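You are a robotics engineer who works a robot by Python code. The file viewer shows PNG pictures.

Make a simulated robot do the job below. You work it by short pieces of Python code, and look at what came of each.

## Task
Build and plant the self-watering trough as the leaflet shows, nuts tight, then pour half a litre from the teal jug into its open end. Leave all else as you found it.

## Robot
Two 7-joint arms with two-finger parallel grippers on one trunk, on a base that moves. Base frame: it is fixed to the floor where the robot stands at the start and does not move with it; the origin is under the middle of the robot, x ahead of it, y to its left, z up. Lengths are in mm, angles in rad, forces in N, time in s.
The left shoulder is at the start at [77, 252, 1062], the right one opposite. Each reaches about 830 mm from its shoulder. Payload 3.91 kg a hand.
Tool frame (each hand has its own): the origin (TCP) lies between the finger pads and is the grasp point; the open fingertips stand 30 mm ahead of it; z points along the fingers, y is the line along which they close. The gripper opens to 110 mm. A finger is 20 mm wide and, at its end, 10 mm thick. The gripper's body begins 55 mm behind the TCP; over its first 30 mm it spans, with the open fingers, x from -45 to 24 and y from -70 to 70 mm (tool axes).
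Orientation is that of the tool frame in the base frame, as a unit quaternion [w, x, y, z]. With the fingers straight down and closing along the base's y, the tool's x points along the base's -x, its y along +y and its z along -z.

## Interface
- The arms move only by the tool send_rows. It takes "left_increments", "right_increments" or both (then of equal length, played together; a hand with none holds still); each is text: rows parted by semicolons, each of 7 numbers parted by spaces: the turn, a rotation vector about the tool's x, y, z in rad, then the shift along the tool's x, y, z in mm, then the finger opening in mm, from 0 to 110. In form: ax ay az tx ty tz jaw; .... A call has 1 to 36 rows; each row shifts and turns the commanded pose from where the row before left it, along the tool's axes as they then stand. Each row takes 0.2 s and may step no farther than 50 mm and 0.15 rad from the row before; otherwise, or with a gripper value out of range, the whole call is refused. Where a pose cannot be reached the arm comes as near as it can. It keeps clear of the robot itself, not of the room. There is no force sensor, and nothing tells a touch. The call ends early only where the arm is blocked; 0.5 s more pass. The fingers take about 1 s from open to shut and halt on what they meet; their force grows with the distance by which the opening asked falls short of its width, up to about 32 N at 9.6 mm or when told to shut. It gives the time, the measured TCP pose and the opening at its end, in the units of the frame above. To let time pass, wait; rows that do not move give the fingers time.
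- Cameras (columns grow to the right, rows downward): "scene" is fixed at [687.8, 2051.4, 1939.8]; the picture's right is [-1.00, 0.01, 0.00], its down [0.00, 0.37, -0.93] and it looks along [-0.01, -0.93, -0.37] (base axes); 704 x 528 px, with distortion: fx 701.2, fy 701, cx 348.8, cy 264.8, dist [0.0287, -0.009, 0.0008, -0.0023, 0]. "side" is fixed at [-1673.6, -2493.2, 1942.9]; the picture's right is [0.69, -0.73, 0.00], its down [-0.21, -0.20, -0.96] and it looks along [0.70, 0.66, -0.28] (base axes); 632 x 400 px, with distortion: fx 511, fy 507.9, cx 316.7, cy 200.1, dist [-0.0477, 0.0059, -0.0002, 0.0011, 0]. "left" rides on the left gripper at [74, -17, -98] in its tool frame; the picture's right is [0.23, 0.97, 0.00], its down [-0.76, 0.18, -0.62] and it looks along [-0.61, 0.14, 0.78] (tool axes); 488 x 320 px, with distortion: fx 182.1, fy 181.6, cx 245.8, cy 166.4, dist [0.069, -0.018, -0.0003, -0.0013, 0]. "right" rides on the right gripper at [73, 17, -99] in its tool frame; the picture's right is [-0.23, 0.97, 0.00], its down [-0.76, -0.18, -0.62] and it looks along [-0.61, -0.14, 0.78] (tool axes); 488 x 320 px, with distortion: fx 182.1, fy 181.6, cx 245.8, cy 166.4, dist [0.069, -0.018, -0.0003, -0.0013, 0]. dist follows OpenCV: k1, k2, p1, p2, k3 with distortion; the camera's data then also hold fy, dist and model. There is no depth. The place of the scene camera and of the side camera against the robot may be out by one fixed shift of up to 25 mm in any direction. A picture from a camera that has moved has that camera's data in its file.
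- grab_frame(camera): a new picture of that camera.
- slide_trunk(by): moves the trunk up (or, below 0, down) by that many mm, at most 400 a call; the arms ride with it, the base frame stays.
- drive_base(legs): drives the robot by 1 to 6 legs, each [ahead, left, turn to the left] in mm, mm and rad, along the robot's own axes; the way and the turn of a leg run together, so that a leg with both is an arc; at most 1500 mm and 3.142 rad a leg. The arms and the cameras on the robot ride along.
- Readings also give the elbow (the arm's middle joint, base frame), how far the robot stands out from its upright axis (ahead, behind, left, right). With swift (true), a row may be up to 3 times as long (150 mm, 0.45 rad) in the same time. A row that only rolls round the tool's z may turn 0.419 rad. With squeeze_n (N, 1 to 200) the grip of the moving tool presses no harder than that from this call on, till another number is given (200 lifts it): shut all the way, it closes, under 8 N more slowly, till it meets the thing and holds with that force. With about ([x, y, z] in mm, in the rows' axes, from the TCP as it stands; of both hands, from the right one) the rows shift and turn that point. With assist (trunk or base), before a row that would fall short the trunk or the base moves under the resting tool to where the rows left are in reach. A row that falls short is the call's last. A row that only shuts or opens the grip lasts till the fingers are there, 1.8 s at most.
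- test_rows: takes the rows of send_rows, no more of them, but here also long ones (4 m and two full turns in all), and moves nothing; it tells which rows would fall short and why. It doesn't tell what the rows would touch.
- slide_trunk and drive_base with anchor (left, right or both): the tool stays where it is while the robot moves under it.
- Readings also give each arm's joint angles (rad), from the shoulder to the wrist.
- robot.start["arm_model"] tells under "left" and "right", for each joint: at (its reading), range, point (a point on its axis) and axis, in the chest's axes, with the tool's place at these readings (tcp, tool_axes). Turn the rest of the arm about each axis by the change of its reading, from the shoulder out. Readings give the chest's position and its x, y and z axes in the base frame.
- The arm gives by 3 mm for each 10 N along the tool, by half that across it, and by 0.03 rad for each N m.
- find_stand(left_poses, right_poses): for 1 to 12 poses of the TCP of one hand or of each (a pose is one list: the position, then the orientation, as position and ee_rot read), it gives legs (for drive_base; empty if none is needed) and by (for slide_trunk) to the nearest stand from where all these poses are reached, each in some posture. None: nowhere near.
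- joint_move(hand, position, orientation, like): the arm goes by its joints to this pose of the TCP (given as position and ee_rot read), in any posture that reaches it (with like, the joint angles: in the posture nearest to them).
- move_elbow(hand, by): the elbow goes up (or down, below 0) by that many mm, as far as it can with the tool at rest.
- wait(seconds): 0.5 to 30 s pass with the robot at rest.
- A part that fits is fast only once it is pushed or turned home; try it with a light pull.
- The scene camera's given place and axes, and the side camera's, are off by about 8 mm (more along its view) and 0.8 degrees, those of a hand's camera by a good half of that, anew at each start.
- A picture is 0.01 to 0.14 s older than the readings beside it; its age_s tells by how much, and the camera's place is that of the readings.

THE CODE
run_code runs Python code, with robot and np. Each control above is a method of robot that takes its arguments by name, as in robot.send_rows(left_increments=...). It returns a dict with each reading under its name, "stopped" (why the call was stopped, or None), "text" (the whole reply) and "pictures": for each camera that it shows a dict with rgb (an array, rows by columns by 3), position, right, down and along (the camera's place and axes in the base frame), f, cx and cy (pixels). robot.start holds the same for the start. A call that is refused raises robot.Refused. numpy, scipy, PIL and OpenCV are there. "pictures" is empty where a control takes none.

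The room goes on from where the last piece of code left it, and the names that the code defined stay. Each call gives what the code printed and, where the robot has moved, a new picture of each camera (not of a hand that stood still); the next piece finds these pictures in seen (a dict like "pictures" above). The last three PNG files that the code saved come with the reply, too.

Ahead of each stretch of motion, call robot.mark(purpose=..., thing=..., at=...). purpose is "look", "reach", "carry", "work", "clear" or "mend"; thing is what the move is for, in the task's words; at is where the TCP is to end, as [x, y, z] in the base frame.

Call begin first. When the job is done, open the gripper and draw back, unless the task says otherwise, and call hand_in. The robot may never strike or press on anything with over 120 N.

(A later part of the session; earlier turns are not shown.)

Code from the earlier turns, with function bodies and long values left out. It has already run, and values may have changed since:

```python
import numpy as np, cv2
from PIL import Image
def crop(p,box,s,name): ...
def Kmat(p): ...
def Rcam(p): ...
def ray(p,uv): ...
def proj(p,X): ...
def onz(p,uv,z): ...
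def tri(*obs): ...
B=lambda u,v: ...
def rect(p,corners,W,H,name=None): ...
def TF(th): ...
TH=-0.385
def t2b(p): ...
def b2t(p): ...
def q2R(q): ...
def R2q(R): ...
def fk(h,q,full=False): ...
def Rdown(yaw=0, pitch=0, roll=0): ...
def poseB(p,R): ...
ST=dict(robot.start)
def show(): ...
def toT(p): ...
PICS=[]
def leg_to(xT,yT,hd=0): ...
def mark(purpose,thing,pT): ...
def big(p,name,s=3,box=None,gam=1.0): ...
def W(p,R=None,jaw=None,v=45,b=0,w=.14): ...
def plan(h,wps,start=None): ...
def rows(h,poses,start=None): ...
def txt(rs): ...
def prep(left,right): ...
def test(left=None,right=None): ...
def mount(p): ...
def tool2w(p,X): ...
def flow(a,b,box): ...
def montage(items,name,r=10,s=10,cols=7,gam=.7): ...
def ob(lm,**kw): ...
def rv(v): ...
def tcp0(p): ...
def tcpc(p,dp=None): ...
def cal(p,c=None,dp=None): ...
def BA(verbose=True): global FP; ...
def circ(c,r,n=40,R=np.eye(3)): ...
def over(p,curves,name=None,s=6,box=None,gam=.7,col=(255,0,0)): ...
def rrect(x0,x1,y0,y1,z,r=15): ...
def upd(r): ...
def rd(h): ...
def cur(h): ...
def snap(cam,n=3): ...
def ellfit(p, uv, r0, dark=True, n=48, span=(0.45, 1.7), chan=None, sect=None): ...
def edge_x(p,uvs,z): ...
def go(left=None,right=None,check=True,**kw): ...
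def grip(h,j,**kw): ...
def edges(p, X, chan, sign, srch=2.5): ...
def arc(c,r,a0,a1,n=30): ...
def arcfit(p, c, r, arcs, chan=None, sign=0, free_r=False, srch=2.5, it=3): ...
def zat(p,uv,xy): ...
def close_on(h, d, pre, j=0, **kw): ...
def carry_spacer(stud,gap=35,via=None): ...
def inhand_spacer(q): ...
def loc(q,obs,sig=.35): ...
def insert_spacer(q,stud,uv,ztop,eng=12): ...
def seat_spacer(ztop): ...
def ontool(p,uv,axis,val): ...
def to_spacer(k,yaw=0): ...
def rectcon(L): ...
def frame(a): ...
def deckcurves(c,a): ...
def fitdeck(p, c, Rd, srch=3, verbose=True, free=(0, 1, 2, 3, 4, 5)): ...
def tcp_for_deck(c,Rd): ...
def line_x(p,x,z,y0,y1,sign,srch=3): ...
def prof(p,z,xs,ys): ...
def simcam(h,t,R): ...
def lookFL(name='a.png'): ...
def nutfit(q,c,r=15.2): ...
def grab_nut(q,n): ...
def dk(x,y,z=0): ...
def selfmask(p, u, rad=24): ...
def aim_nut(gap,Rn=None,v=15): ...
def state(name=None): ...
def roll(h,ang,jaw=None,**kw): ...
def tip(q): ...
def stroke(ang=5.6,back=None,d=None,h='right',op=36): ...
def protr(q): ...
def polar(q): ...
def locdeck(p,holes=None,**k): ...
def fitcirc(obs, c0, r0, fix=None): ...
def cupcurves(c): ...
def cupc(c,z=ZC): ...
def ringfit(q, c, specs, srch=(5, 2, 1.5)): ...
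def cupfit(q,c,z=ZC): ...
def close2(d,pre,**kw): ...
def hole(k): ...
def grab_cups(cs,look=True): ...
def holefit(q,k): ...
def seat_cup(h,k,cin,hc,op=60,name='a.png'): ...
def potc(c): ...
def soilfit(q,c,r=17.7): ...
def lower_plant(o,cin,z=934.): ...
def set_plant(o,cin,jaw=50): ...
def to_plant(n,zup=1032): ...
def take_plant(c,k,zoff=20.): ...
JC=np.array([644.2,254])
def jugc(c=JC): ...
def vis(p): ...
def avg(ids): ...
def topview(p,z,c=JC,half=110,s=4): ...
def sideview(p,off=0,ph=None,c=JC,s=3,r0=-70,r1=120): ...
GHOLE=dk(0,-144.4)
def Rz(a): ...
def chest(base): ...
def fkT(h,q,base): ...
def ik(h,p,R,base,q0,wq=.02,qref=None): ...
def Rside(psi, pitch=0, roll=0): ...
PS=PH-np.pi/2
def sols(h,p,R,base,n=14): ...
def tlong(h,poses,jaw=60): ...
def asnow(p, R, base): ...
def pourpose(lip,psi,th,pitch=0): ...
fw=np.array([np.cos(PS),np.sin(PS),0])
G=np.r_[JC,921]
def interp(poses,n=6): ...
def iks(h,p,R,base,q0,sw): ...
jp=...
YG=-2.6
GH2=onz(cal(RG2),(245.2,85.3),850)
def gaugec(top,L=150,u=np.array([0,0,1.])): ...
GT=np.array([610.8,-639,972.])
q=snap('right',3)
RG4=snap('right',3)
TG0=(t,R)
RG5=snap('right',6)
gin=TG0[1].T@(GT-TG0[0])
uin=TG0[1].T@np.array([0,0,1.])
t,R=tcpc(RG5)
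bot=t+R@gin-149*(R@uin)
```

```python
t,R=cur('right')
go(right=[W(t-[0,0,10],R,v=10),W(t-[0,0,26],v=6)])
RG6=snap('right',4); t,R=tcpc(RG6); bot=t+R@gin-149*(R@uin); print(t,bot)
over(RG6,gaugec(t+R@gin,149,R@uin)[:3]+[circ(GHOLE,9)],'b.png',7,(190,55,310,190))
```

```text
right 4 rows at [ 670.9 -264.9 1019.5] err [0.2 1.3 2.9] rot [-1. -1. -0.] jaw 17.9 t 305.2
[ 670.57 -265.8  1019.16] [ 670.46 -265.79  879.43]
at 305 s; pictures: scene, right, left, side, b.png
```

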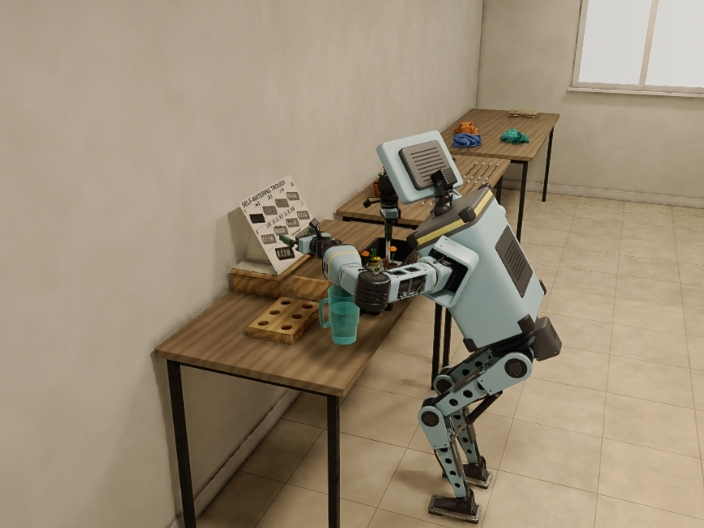

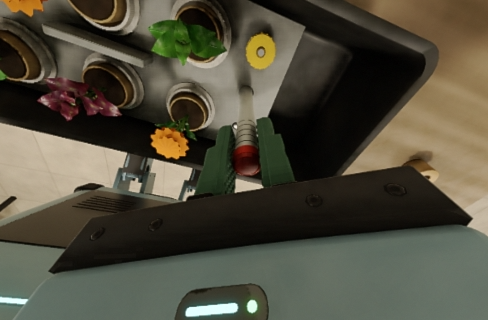

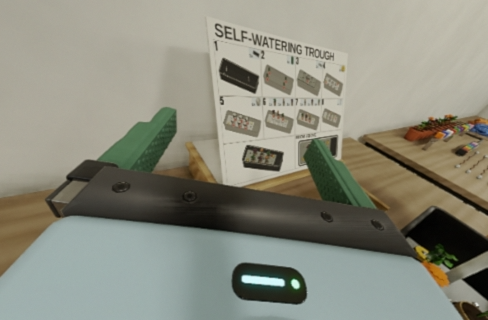

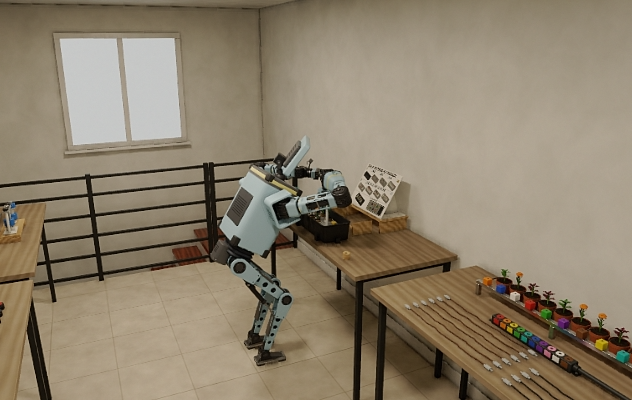

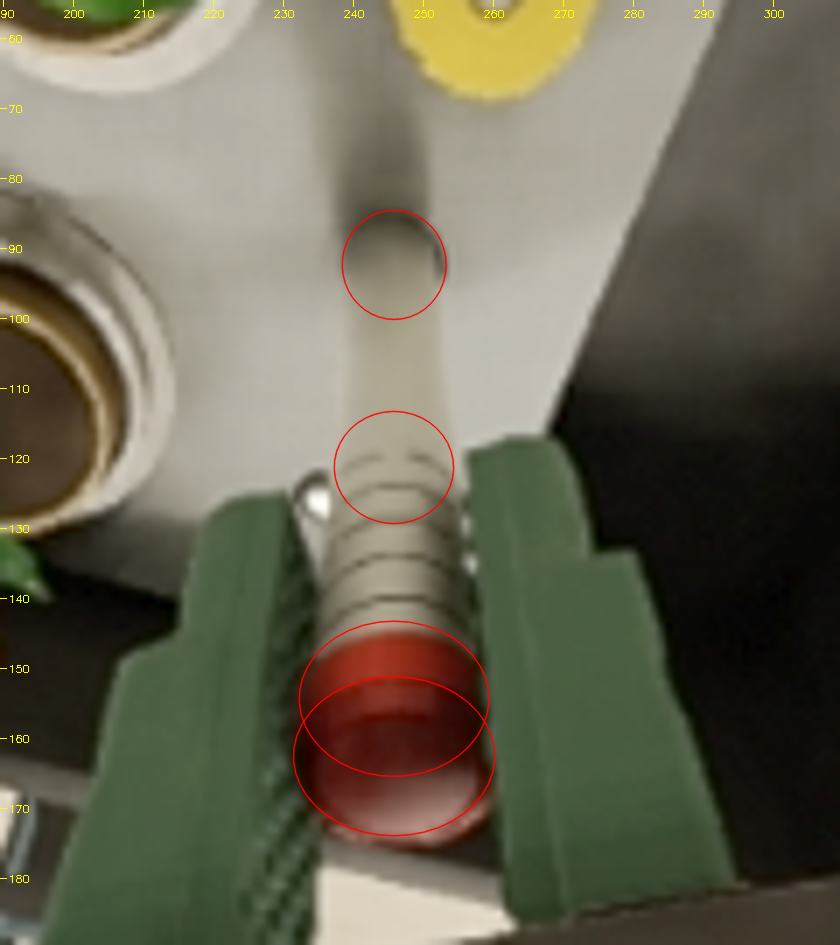

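```python
t,R=cur('right')
go(right=[W([t[0],t[1],978],R,v=21),W([t[0],t[1],965],v=7)])
RG7=snap('right',4); t,R=tcpc(RG7); top=t+R@gin; print(t,top)
over(RG7,gaugec(top,149,R@uin)[:3]+[circ(GHOLE,9)],'a.png',7,(190,55,310,190))
mark('clear','gauge',[t[0],t[1],1040])
grip('right',34)
RG8=snap('right',4)
over(RG8,gaugec(top,149,R@uin)[:3]+[circ(GHOLE,9)],'b.png',7,(190,55,310,190))
```

```text
right 4 rows at [ 672.5 -264.4  967.3] err [2.  1.4 2.3] rot [ 1. -4. -0.] jaw 17.9 t 306.3
[ 671.67 -264.87  966.42] [ 671.61 -264.74  975.69]
right jaw 33.9 [ 673.3 -265.8  964.2]
at 307 s; pictures: scene, right, side, a.png, b.png
```

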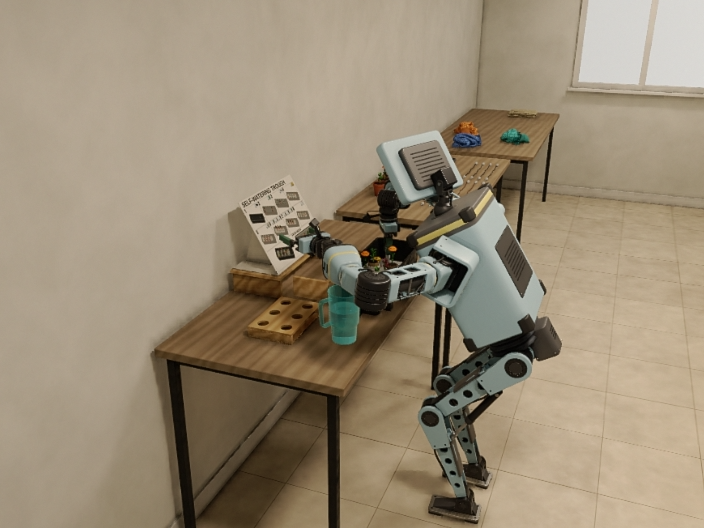

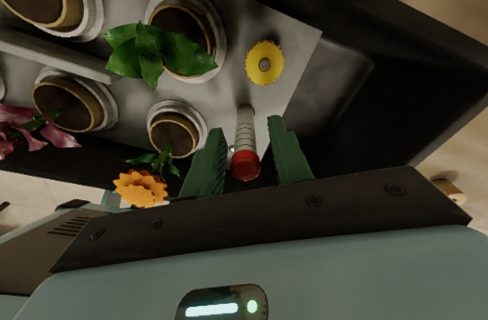

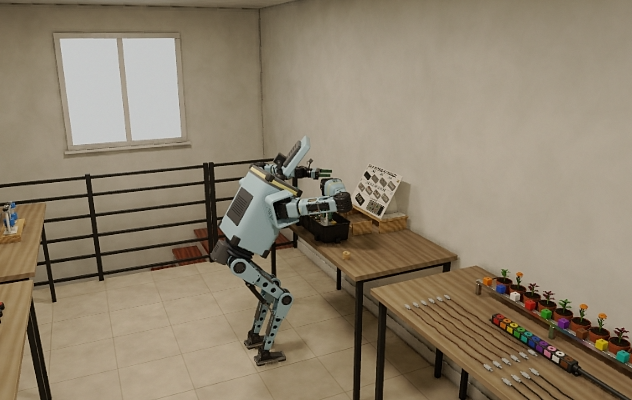

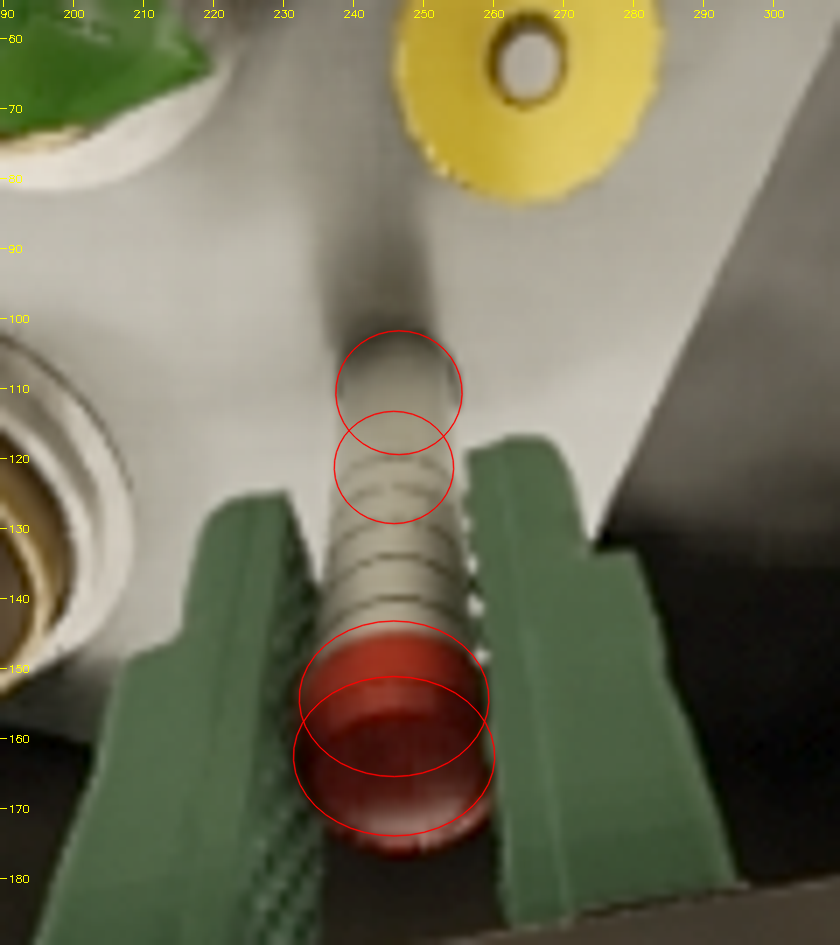

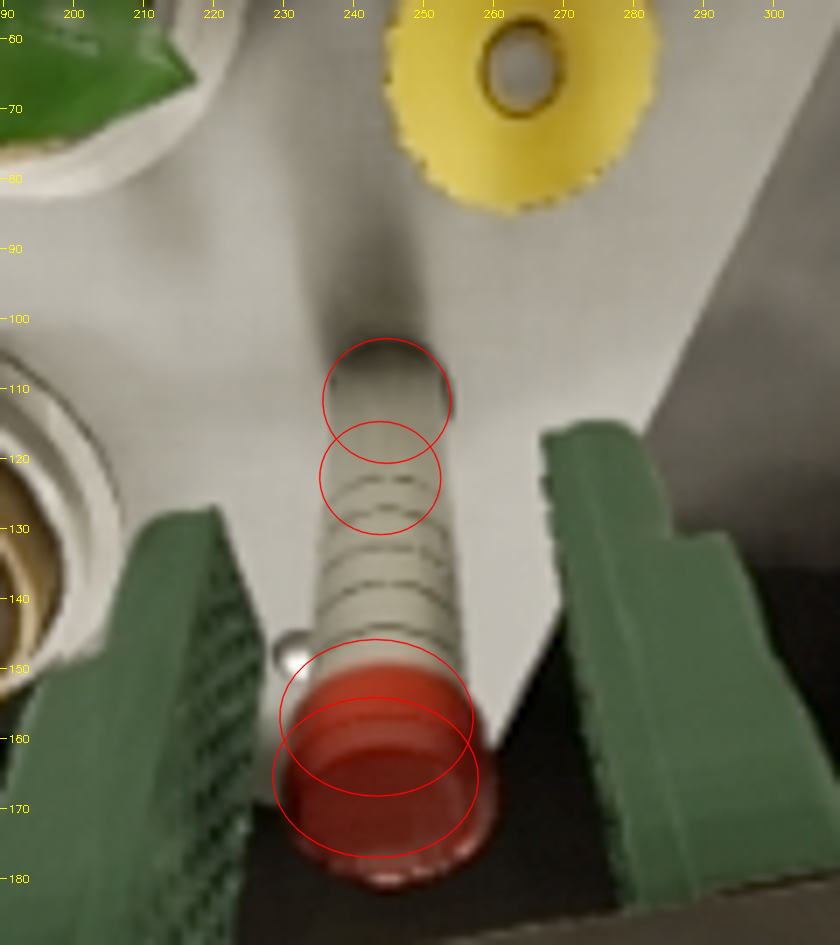

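```python
t,R=cur('right'); RP=Rside(np.radians(62),np.radians(10))
wr=[W(t+[0,0,25],R,v=25),W(t+[0,0,72],R,jaw=44,v=45,b=15),W([848,-314,1092],RP,jaw=60)]
test(right=wr); show()
sp=simcam
```

```text
13 rows: every row is in reach
left [ 858.   128.3 1112.8] z [ 0.86 -0.52  0.  ] y [-0.52 -0.86 -0.  ] jaw 110.1 q [2.513, 1.271, -1.855, 2.182, 0.147, -0.349, -1.583] elb [ 480.  450. 1108.]
right [ 672.2 -266.4  963.4] z [ 0. -0. -1.] y [ 0.52 -0.86  0.  ] jaw 33.9 q [2.342, 0.744, -1.51, 2.224, -1.319, 1.639, 0.953] elb [ 620. -568. 1125.]
base [ 288.3 -113.9    0. ] -0.003 chest [ 345. -114. 1078.] t 306.9
at 307 s; pictures: scene, side
```

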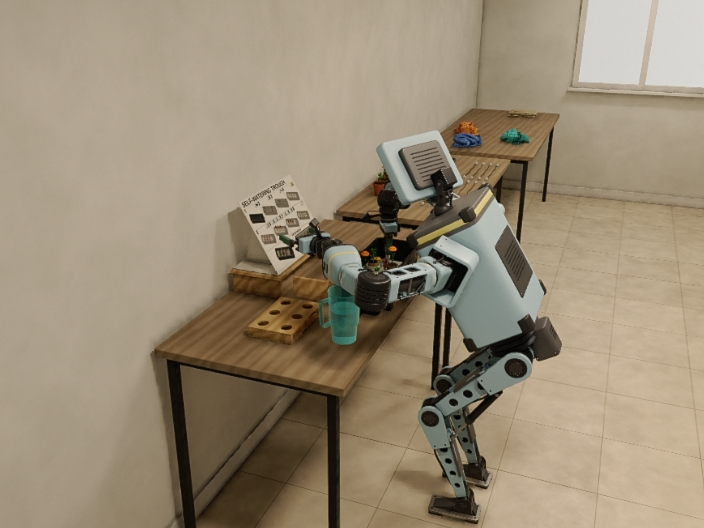

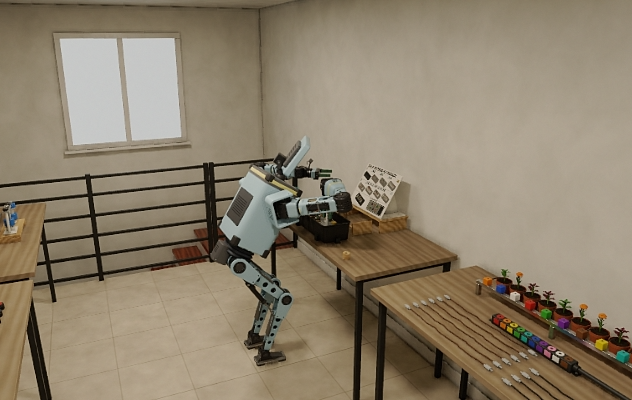

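```python
mark('clear','gauge',[848,-314,1092])
go(right=wr); show()
RK=snap('right',6); big(RK,'a.png',3,None,.8)
```

```text
right 13 rows at [ 847.8 -312.5 1091.4] err [-0.2  1.5 -0.6] rot [-2. -1. -9.] jaw 60.5 t 310.1
left [ 857.7  128.3 1113.1] z [ 0.85 -0.52  0.  ] y [-0.52 -0.85 -0.01] jaw 110.1 q [2.531, 1.271, -1.861, 2.182, 0.166, -0.349, -1.595] elb [ 479.  448. 1104.]
right [ 847.8 -312.5 1091.4] z [ 0.47  0.86 -0.17] y [ 0.88 -0.48  0.  ] jaw 60.5 q [1.855, 1.138, -1.042, 1.923, -0.972, 0.569, -0.593] elb [ 519. -659. 1035.]
base [ 288.2 -113.9    0. ] -0.003 chest [ 344. -114. 1075.] t 310.1
at 310 s; pictures: scene, right, side, a.png
```

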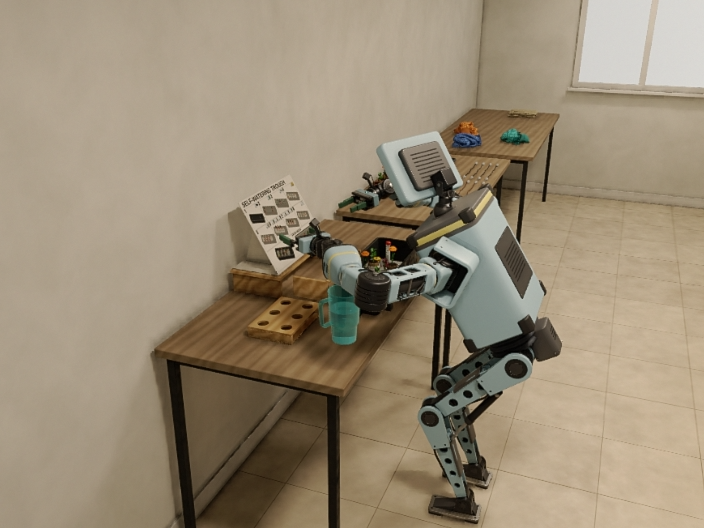

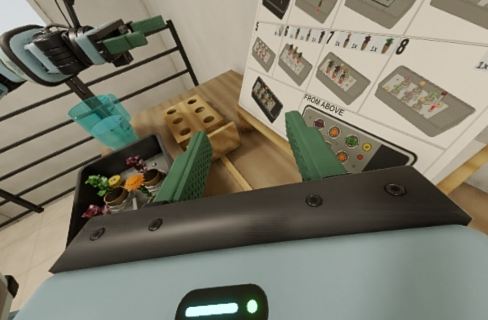

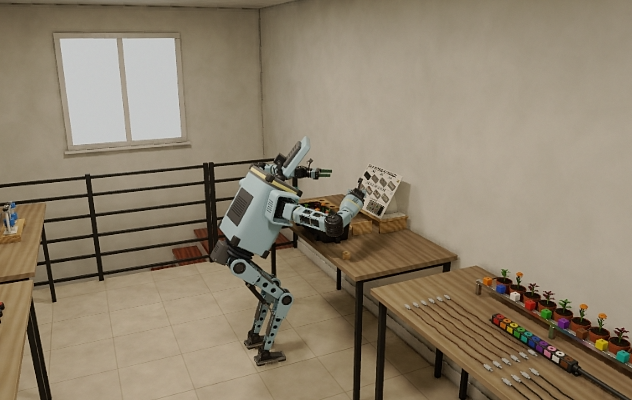

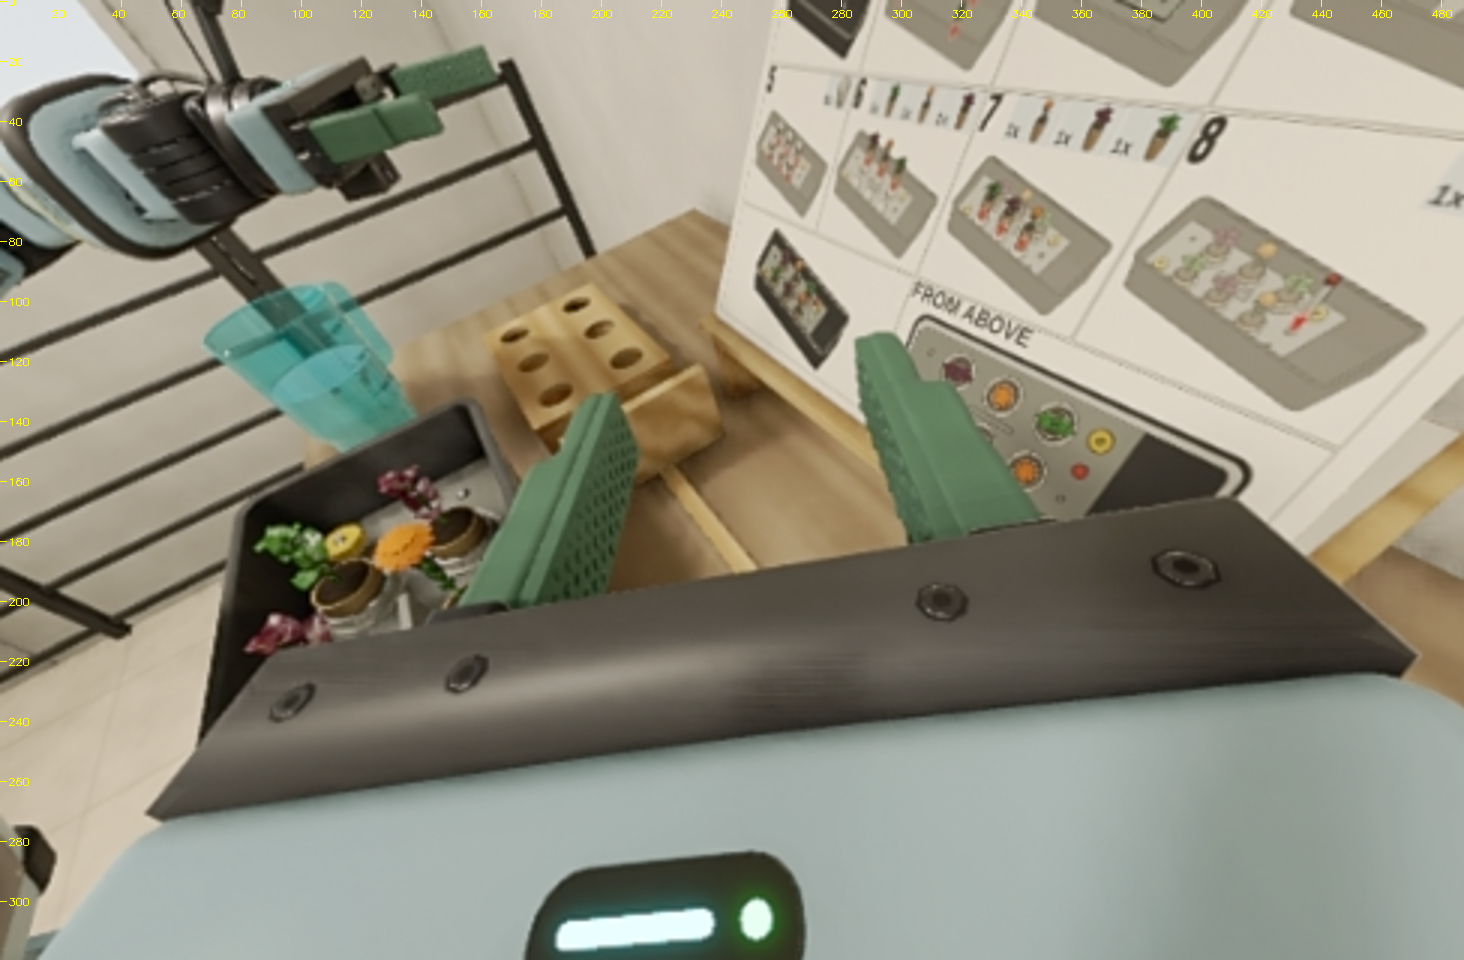

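```python
print(zat(RK,(50,85),(660,250)),zat(RK,(5,98),(560,370)),zat(RK,(128,66),(815,155)))
assert zat(RK,(50,85),(660,250))[2]>1012
mark('reach','teal jug',G)
leg=leg_to(-10,60); print(leg)
```

```text
[ 619.86  237.32 1068.23] [ 488.05  337.46 1059.72] [ 795.03  154.09 1064.59]
[-298.43607563940355, 173.4641969515216, 0.0030000000000000027]
at 310 s; pictures: none, as the robot has not moved
```

```python
leg[2]=0
r=upd(robot.drive_base(legs=[leg])); print(r['stopped']); show()
LA=snap('left',6); over(LA,jugc(),'a.png',3)
```

```text
None
left [ 555.   299.1 1113.5] z [ 0.85 -0.52  0.  ] y [-0.52 -0.85 -0.  ] jaw 110.1 q [2.531, 1.271, -1.861, 2.182, 0.166, -0.349, -1.595] elb [ 178.  618. 1106.]
right [ 542.1 -144.1 1091.3] z [ 0.47  0.86 -0.17] y [ 0.88 -0.48 -0.  ] jaw 60.5 q [1.855, 1.138, -1.042, 1.922, -0.97, 0.571, -0.592] elb [ 221. -485. 1033.]
base [-18.8  57.4   0. ] -0.004 chest [  41.   58. 1074.] t 312.7
at 313 s; pictures: scene, right, left, side, a.png
```

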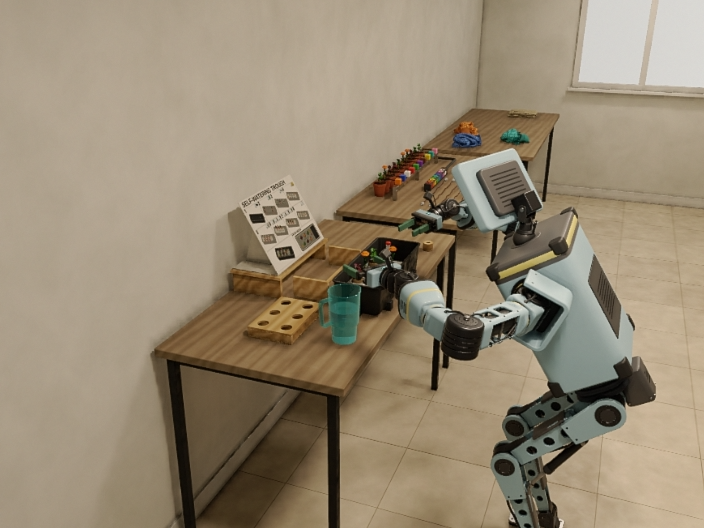

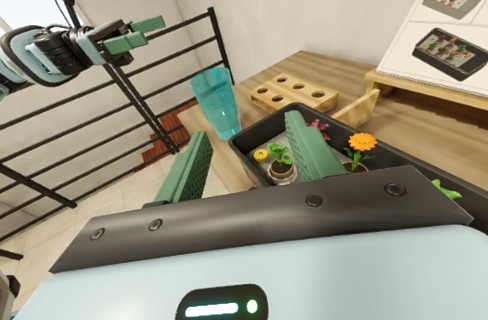

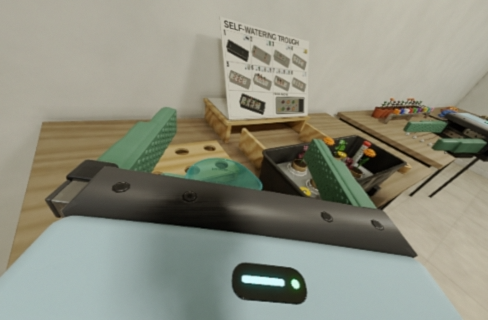

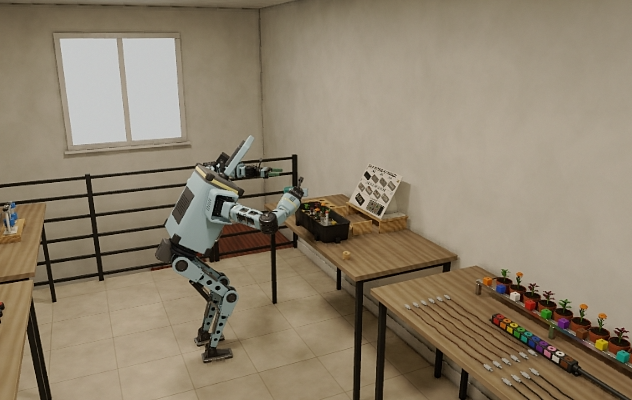

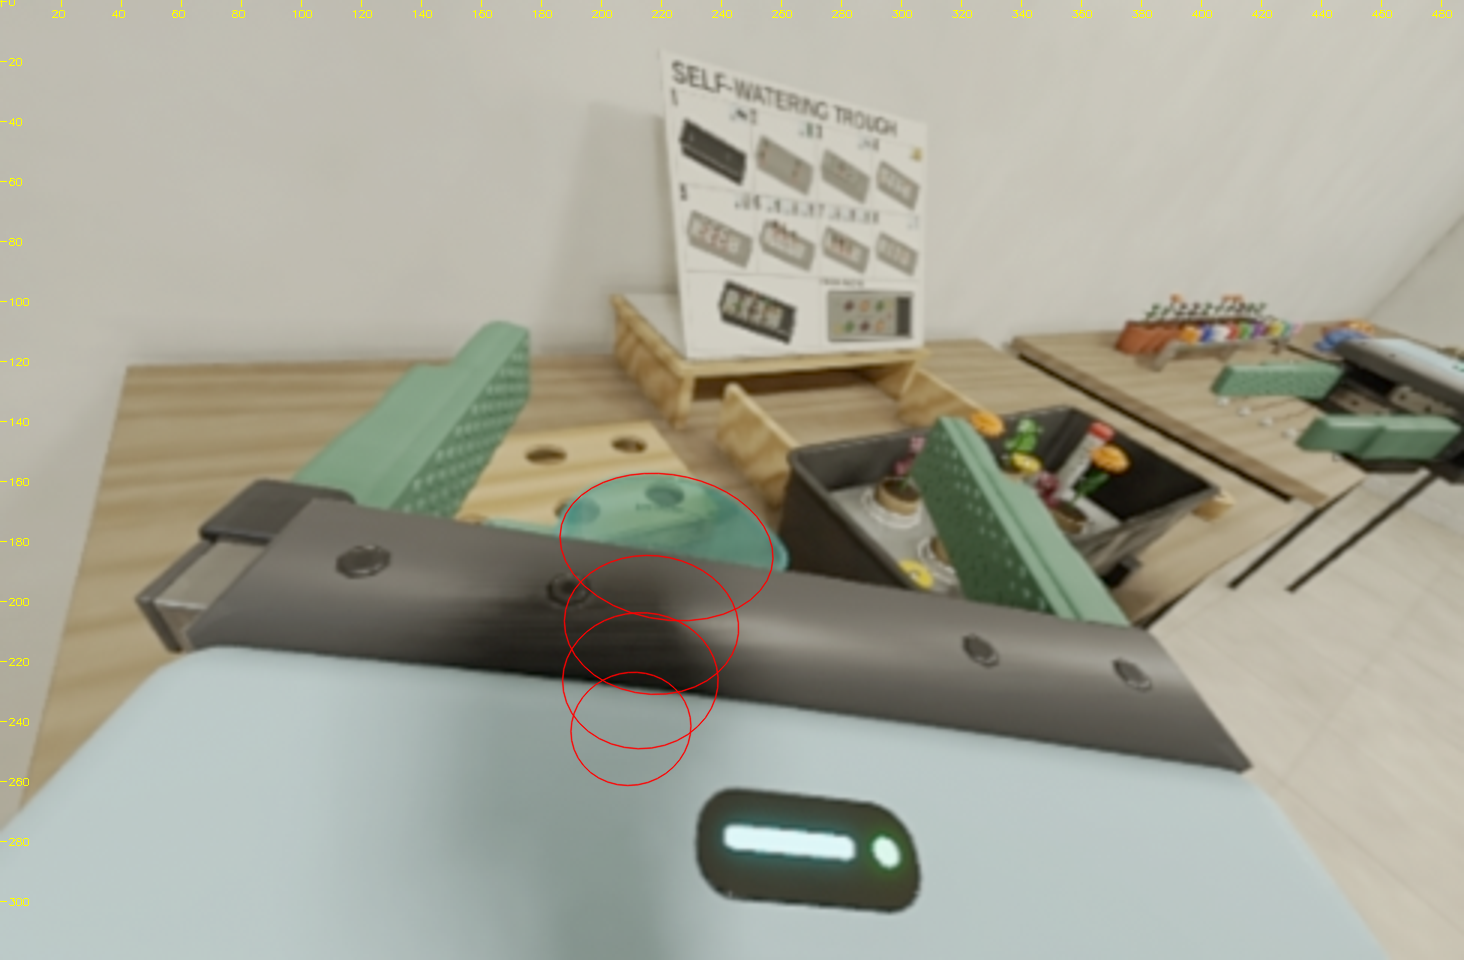

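```python
x_,y_,a_=ST['robot x, y, heading']; NOW=[*b2t([x_,y_,0])[:2],a_-TH]; A=list(NOW)
pre=G-100*fw
tlong('left',[(pre,Rside(PS)),(G,Rside(PS)),(G+[0,0,70],Rside(PS))]+[asnow(*j) for j in jp[4:]],110)
go(left=[W(pre+[0,0,25],Rside(PS),v=45,b=5),W(pre,v=25)]); show()
LB=snap('left',8); over(LB,jugc(),'a.png',4,(80,0,400,220)); big(LB,'b.png',6,(150,0,340,200),.9)
```

```text
every row is in reach
left 5 rows at [558.9 305.7 920.8] err [ 0.4  0.2 -0.2] rot [ 2. -7. -1.] jaw 110.1 t 314.2
left [558.9 305.7 920.8] z [ 0.86 -0.52  0.01] y [-0.52 -0.86 -0.01] jaw 110.1 q [1.688, 1.229, -1.524, 2.068, -0.935, -0.421, -0.911] elb [ 185.  614. 1006.]
right [ 542.  -144.1 1091.2] z [ 0.47  0.86 -0.17] y [ 0.88 -0.48 -0.  ] jaw 60.5 q [1.857, 1.138, -1.042, 1.922, -0.972, 0.572, -0.59] elb [ 217. -486. 1034.]
base [-19.1  57.5   0. ] -0.004 chest [  41.   58. 1074.] t 314.2
at 314 s; pictures: scene, left, side, a.png, b.png
```

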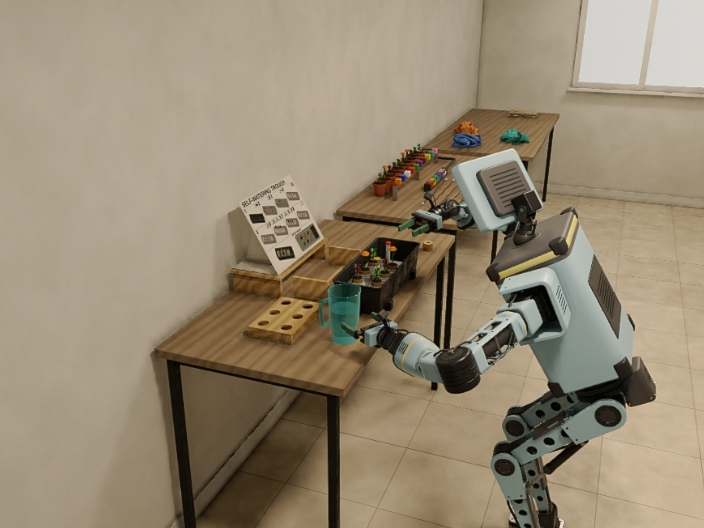

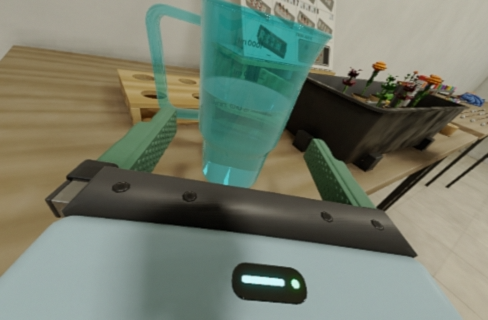

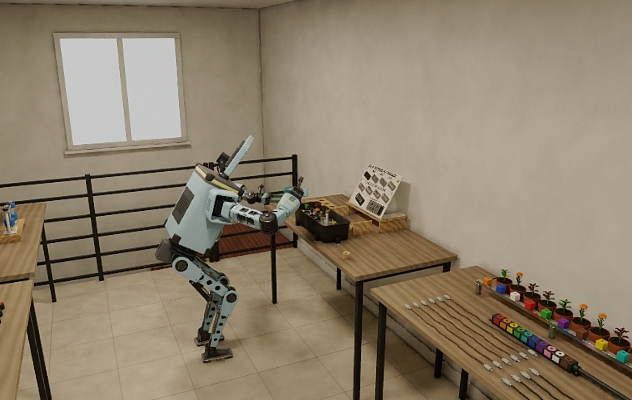

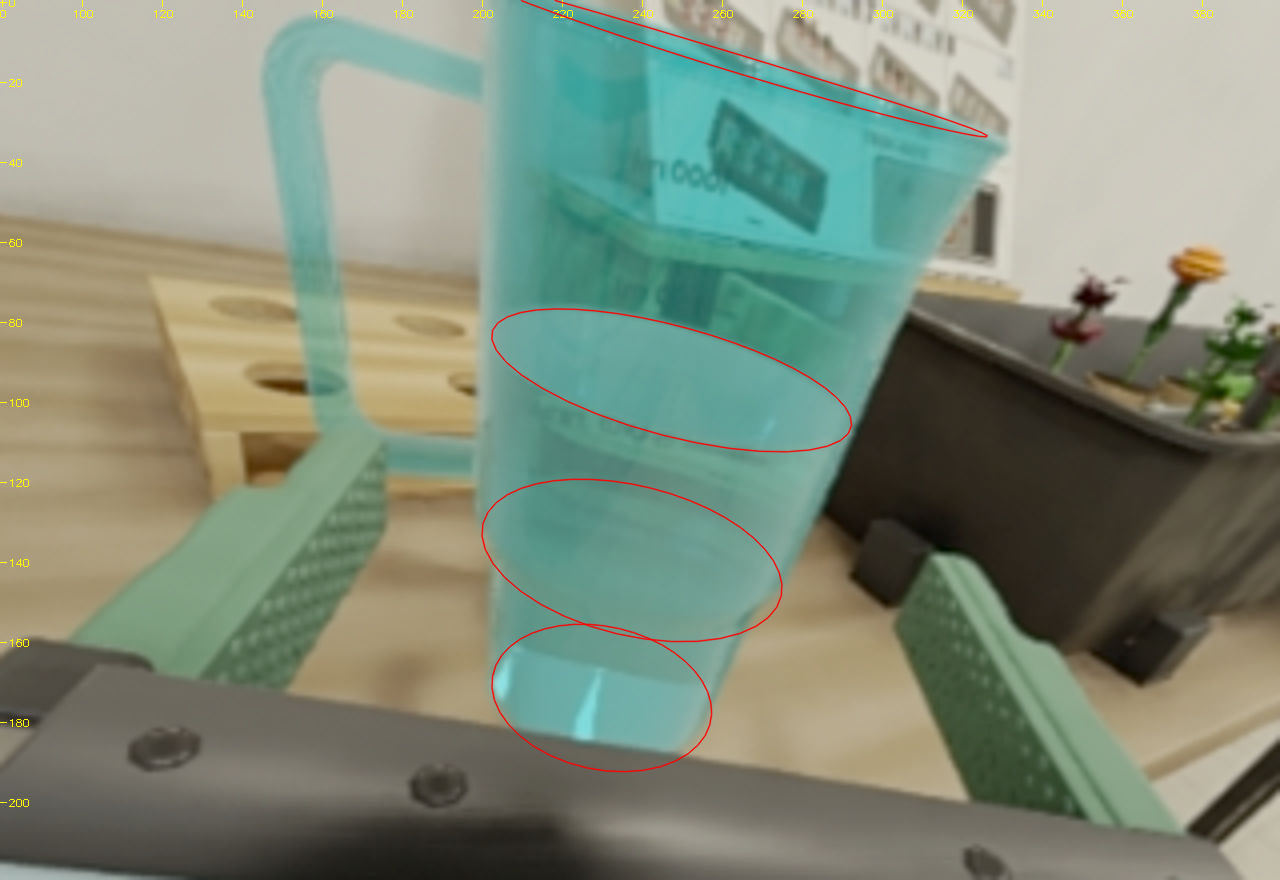

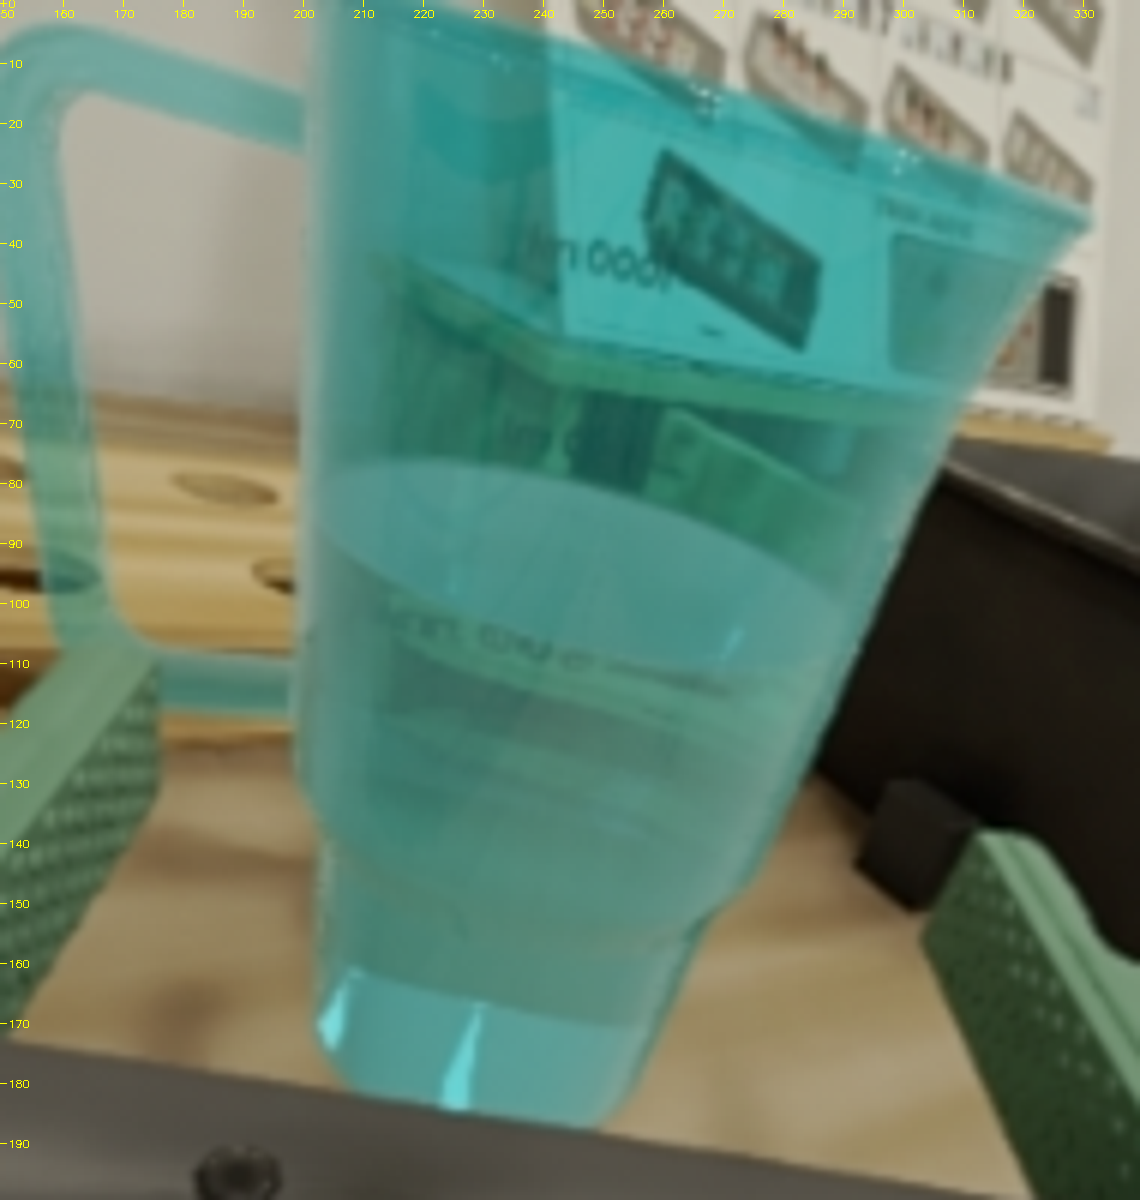

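```python
LB=snap('left',24)
Image.fromarray(sideview(LB,0,s=5,r0=-80,r1=110)).save('a.png')
def unwrap(p,c,rf,a0,a1,z0=870,z1=1000,s=7,gam=1,stretch=None):
    aa=np.radians(np.linspace(a0,a1,int(abs(a1-a0)*.87*s))); zz=z1-(np.arange((z1-z0)*s)+.5)/s
    Z,Aa=np.meshgrid(zz,aa,indexing='ij'); r=rf(Z)
    P=np.stack([c[0]+r*np.cos(Aa),c[1]+r*np.sin(Aa),Z],-1).reshape(-1,3)
    u=proj(cal(p),P).reshape(*Z.shape,2).astype(np.float32)
    im=cv2.remap(p['rgb'].astype(np.float32),u[...,0],u[...,1],cv2.INTER_CUBIC)
    lo,hi=np.percentile(im,1,axis=(0,1)),np.percentile(im,99,axis=(0,1)); im=np.clip((im-lo)/(hi-lo)*255,0,255).astype(np.uint8)
    for k in range(z0,z1,10): cv2.putText(im,str(k),(0,int((z1-k)*s)+4),0,.4,(255,255,0)); cv2.line(im,(30,int((z1-k)*s)),(40,int((z1-k)*s)),(255,255,0))
    return im
rf=lambda z:48.3+(z-880)*(52-48.3)/118
Image.fromarray(np.hstack([unwrap(LB,JC,rf,149-50,149+50),unwrap(LB,JC,rf,-31-50,-31+50)])).save('b.png')
```

```text
at 314 s; pictures: a.png, b.png
```

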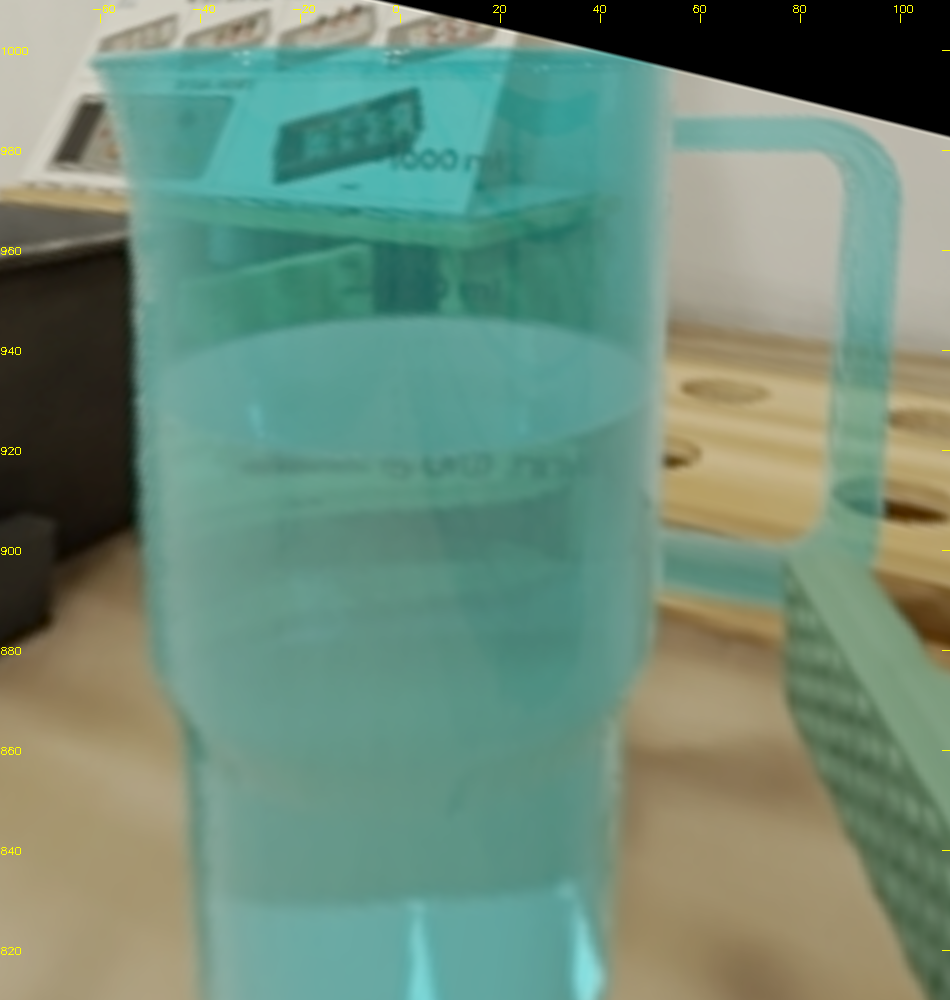

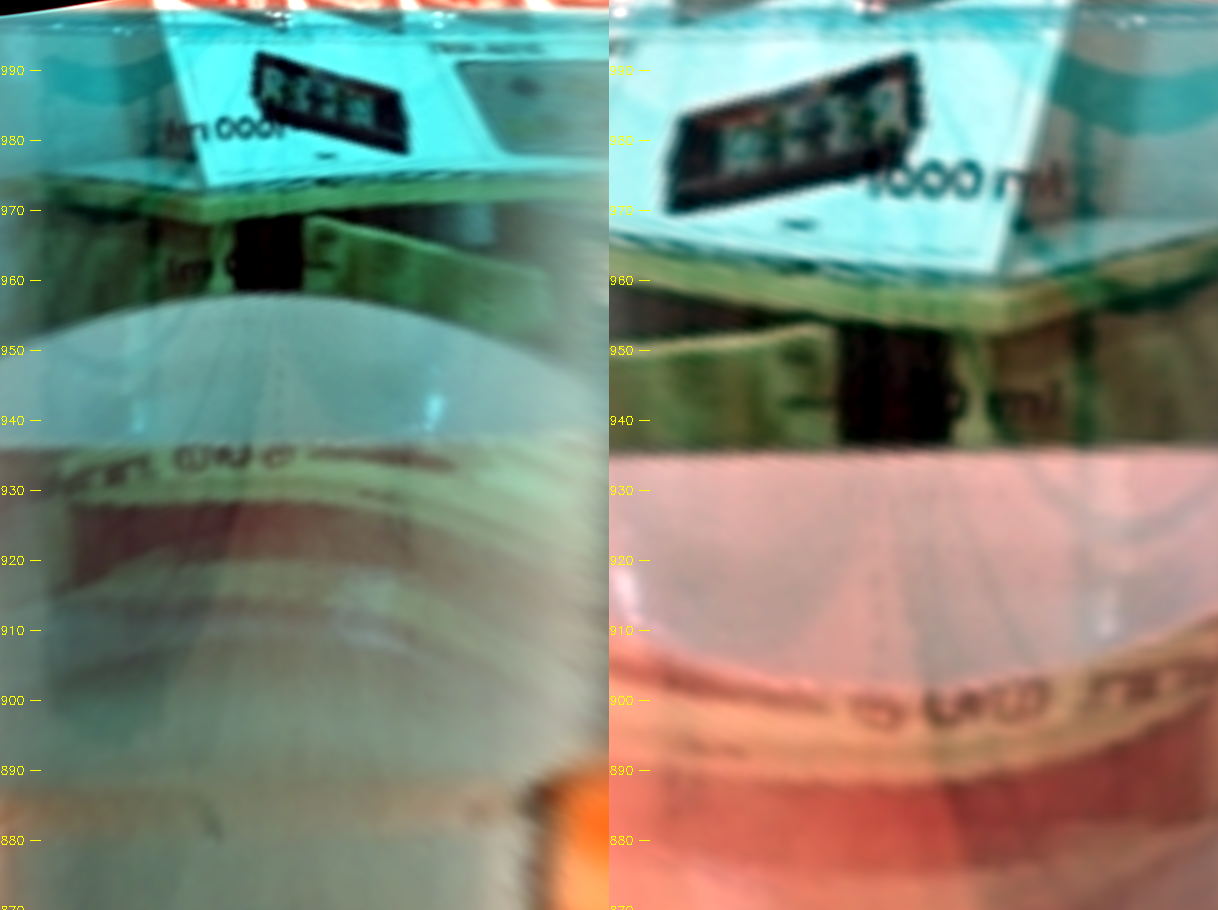

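```python
rf=lambda z:49.1+(z-885)*(52.1-49.1)/75
Image.fromarray(np.hstack([unwrap(PICS[118],JC,rf,-70,30,z0=870),unwrap(PICS[44],JC,rf,-90,0,z0=870)])).save('a.png')
RA=snap('right',16); big(RA,'c.png',10,(175,55,255,150),.9)
Image.fromarray(np.hstack([unwrap(PICS[144],JC,rf,-70,30,z0=870),unwrap(RK,JC,rf,-120,0,z0=870)])).save('b.png')
```

```text
at 314 s; pictures: a.png, c.png, b.png
```

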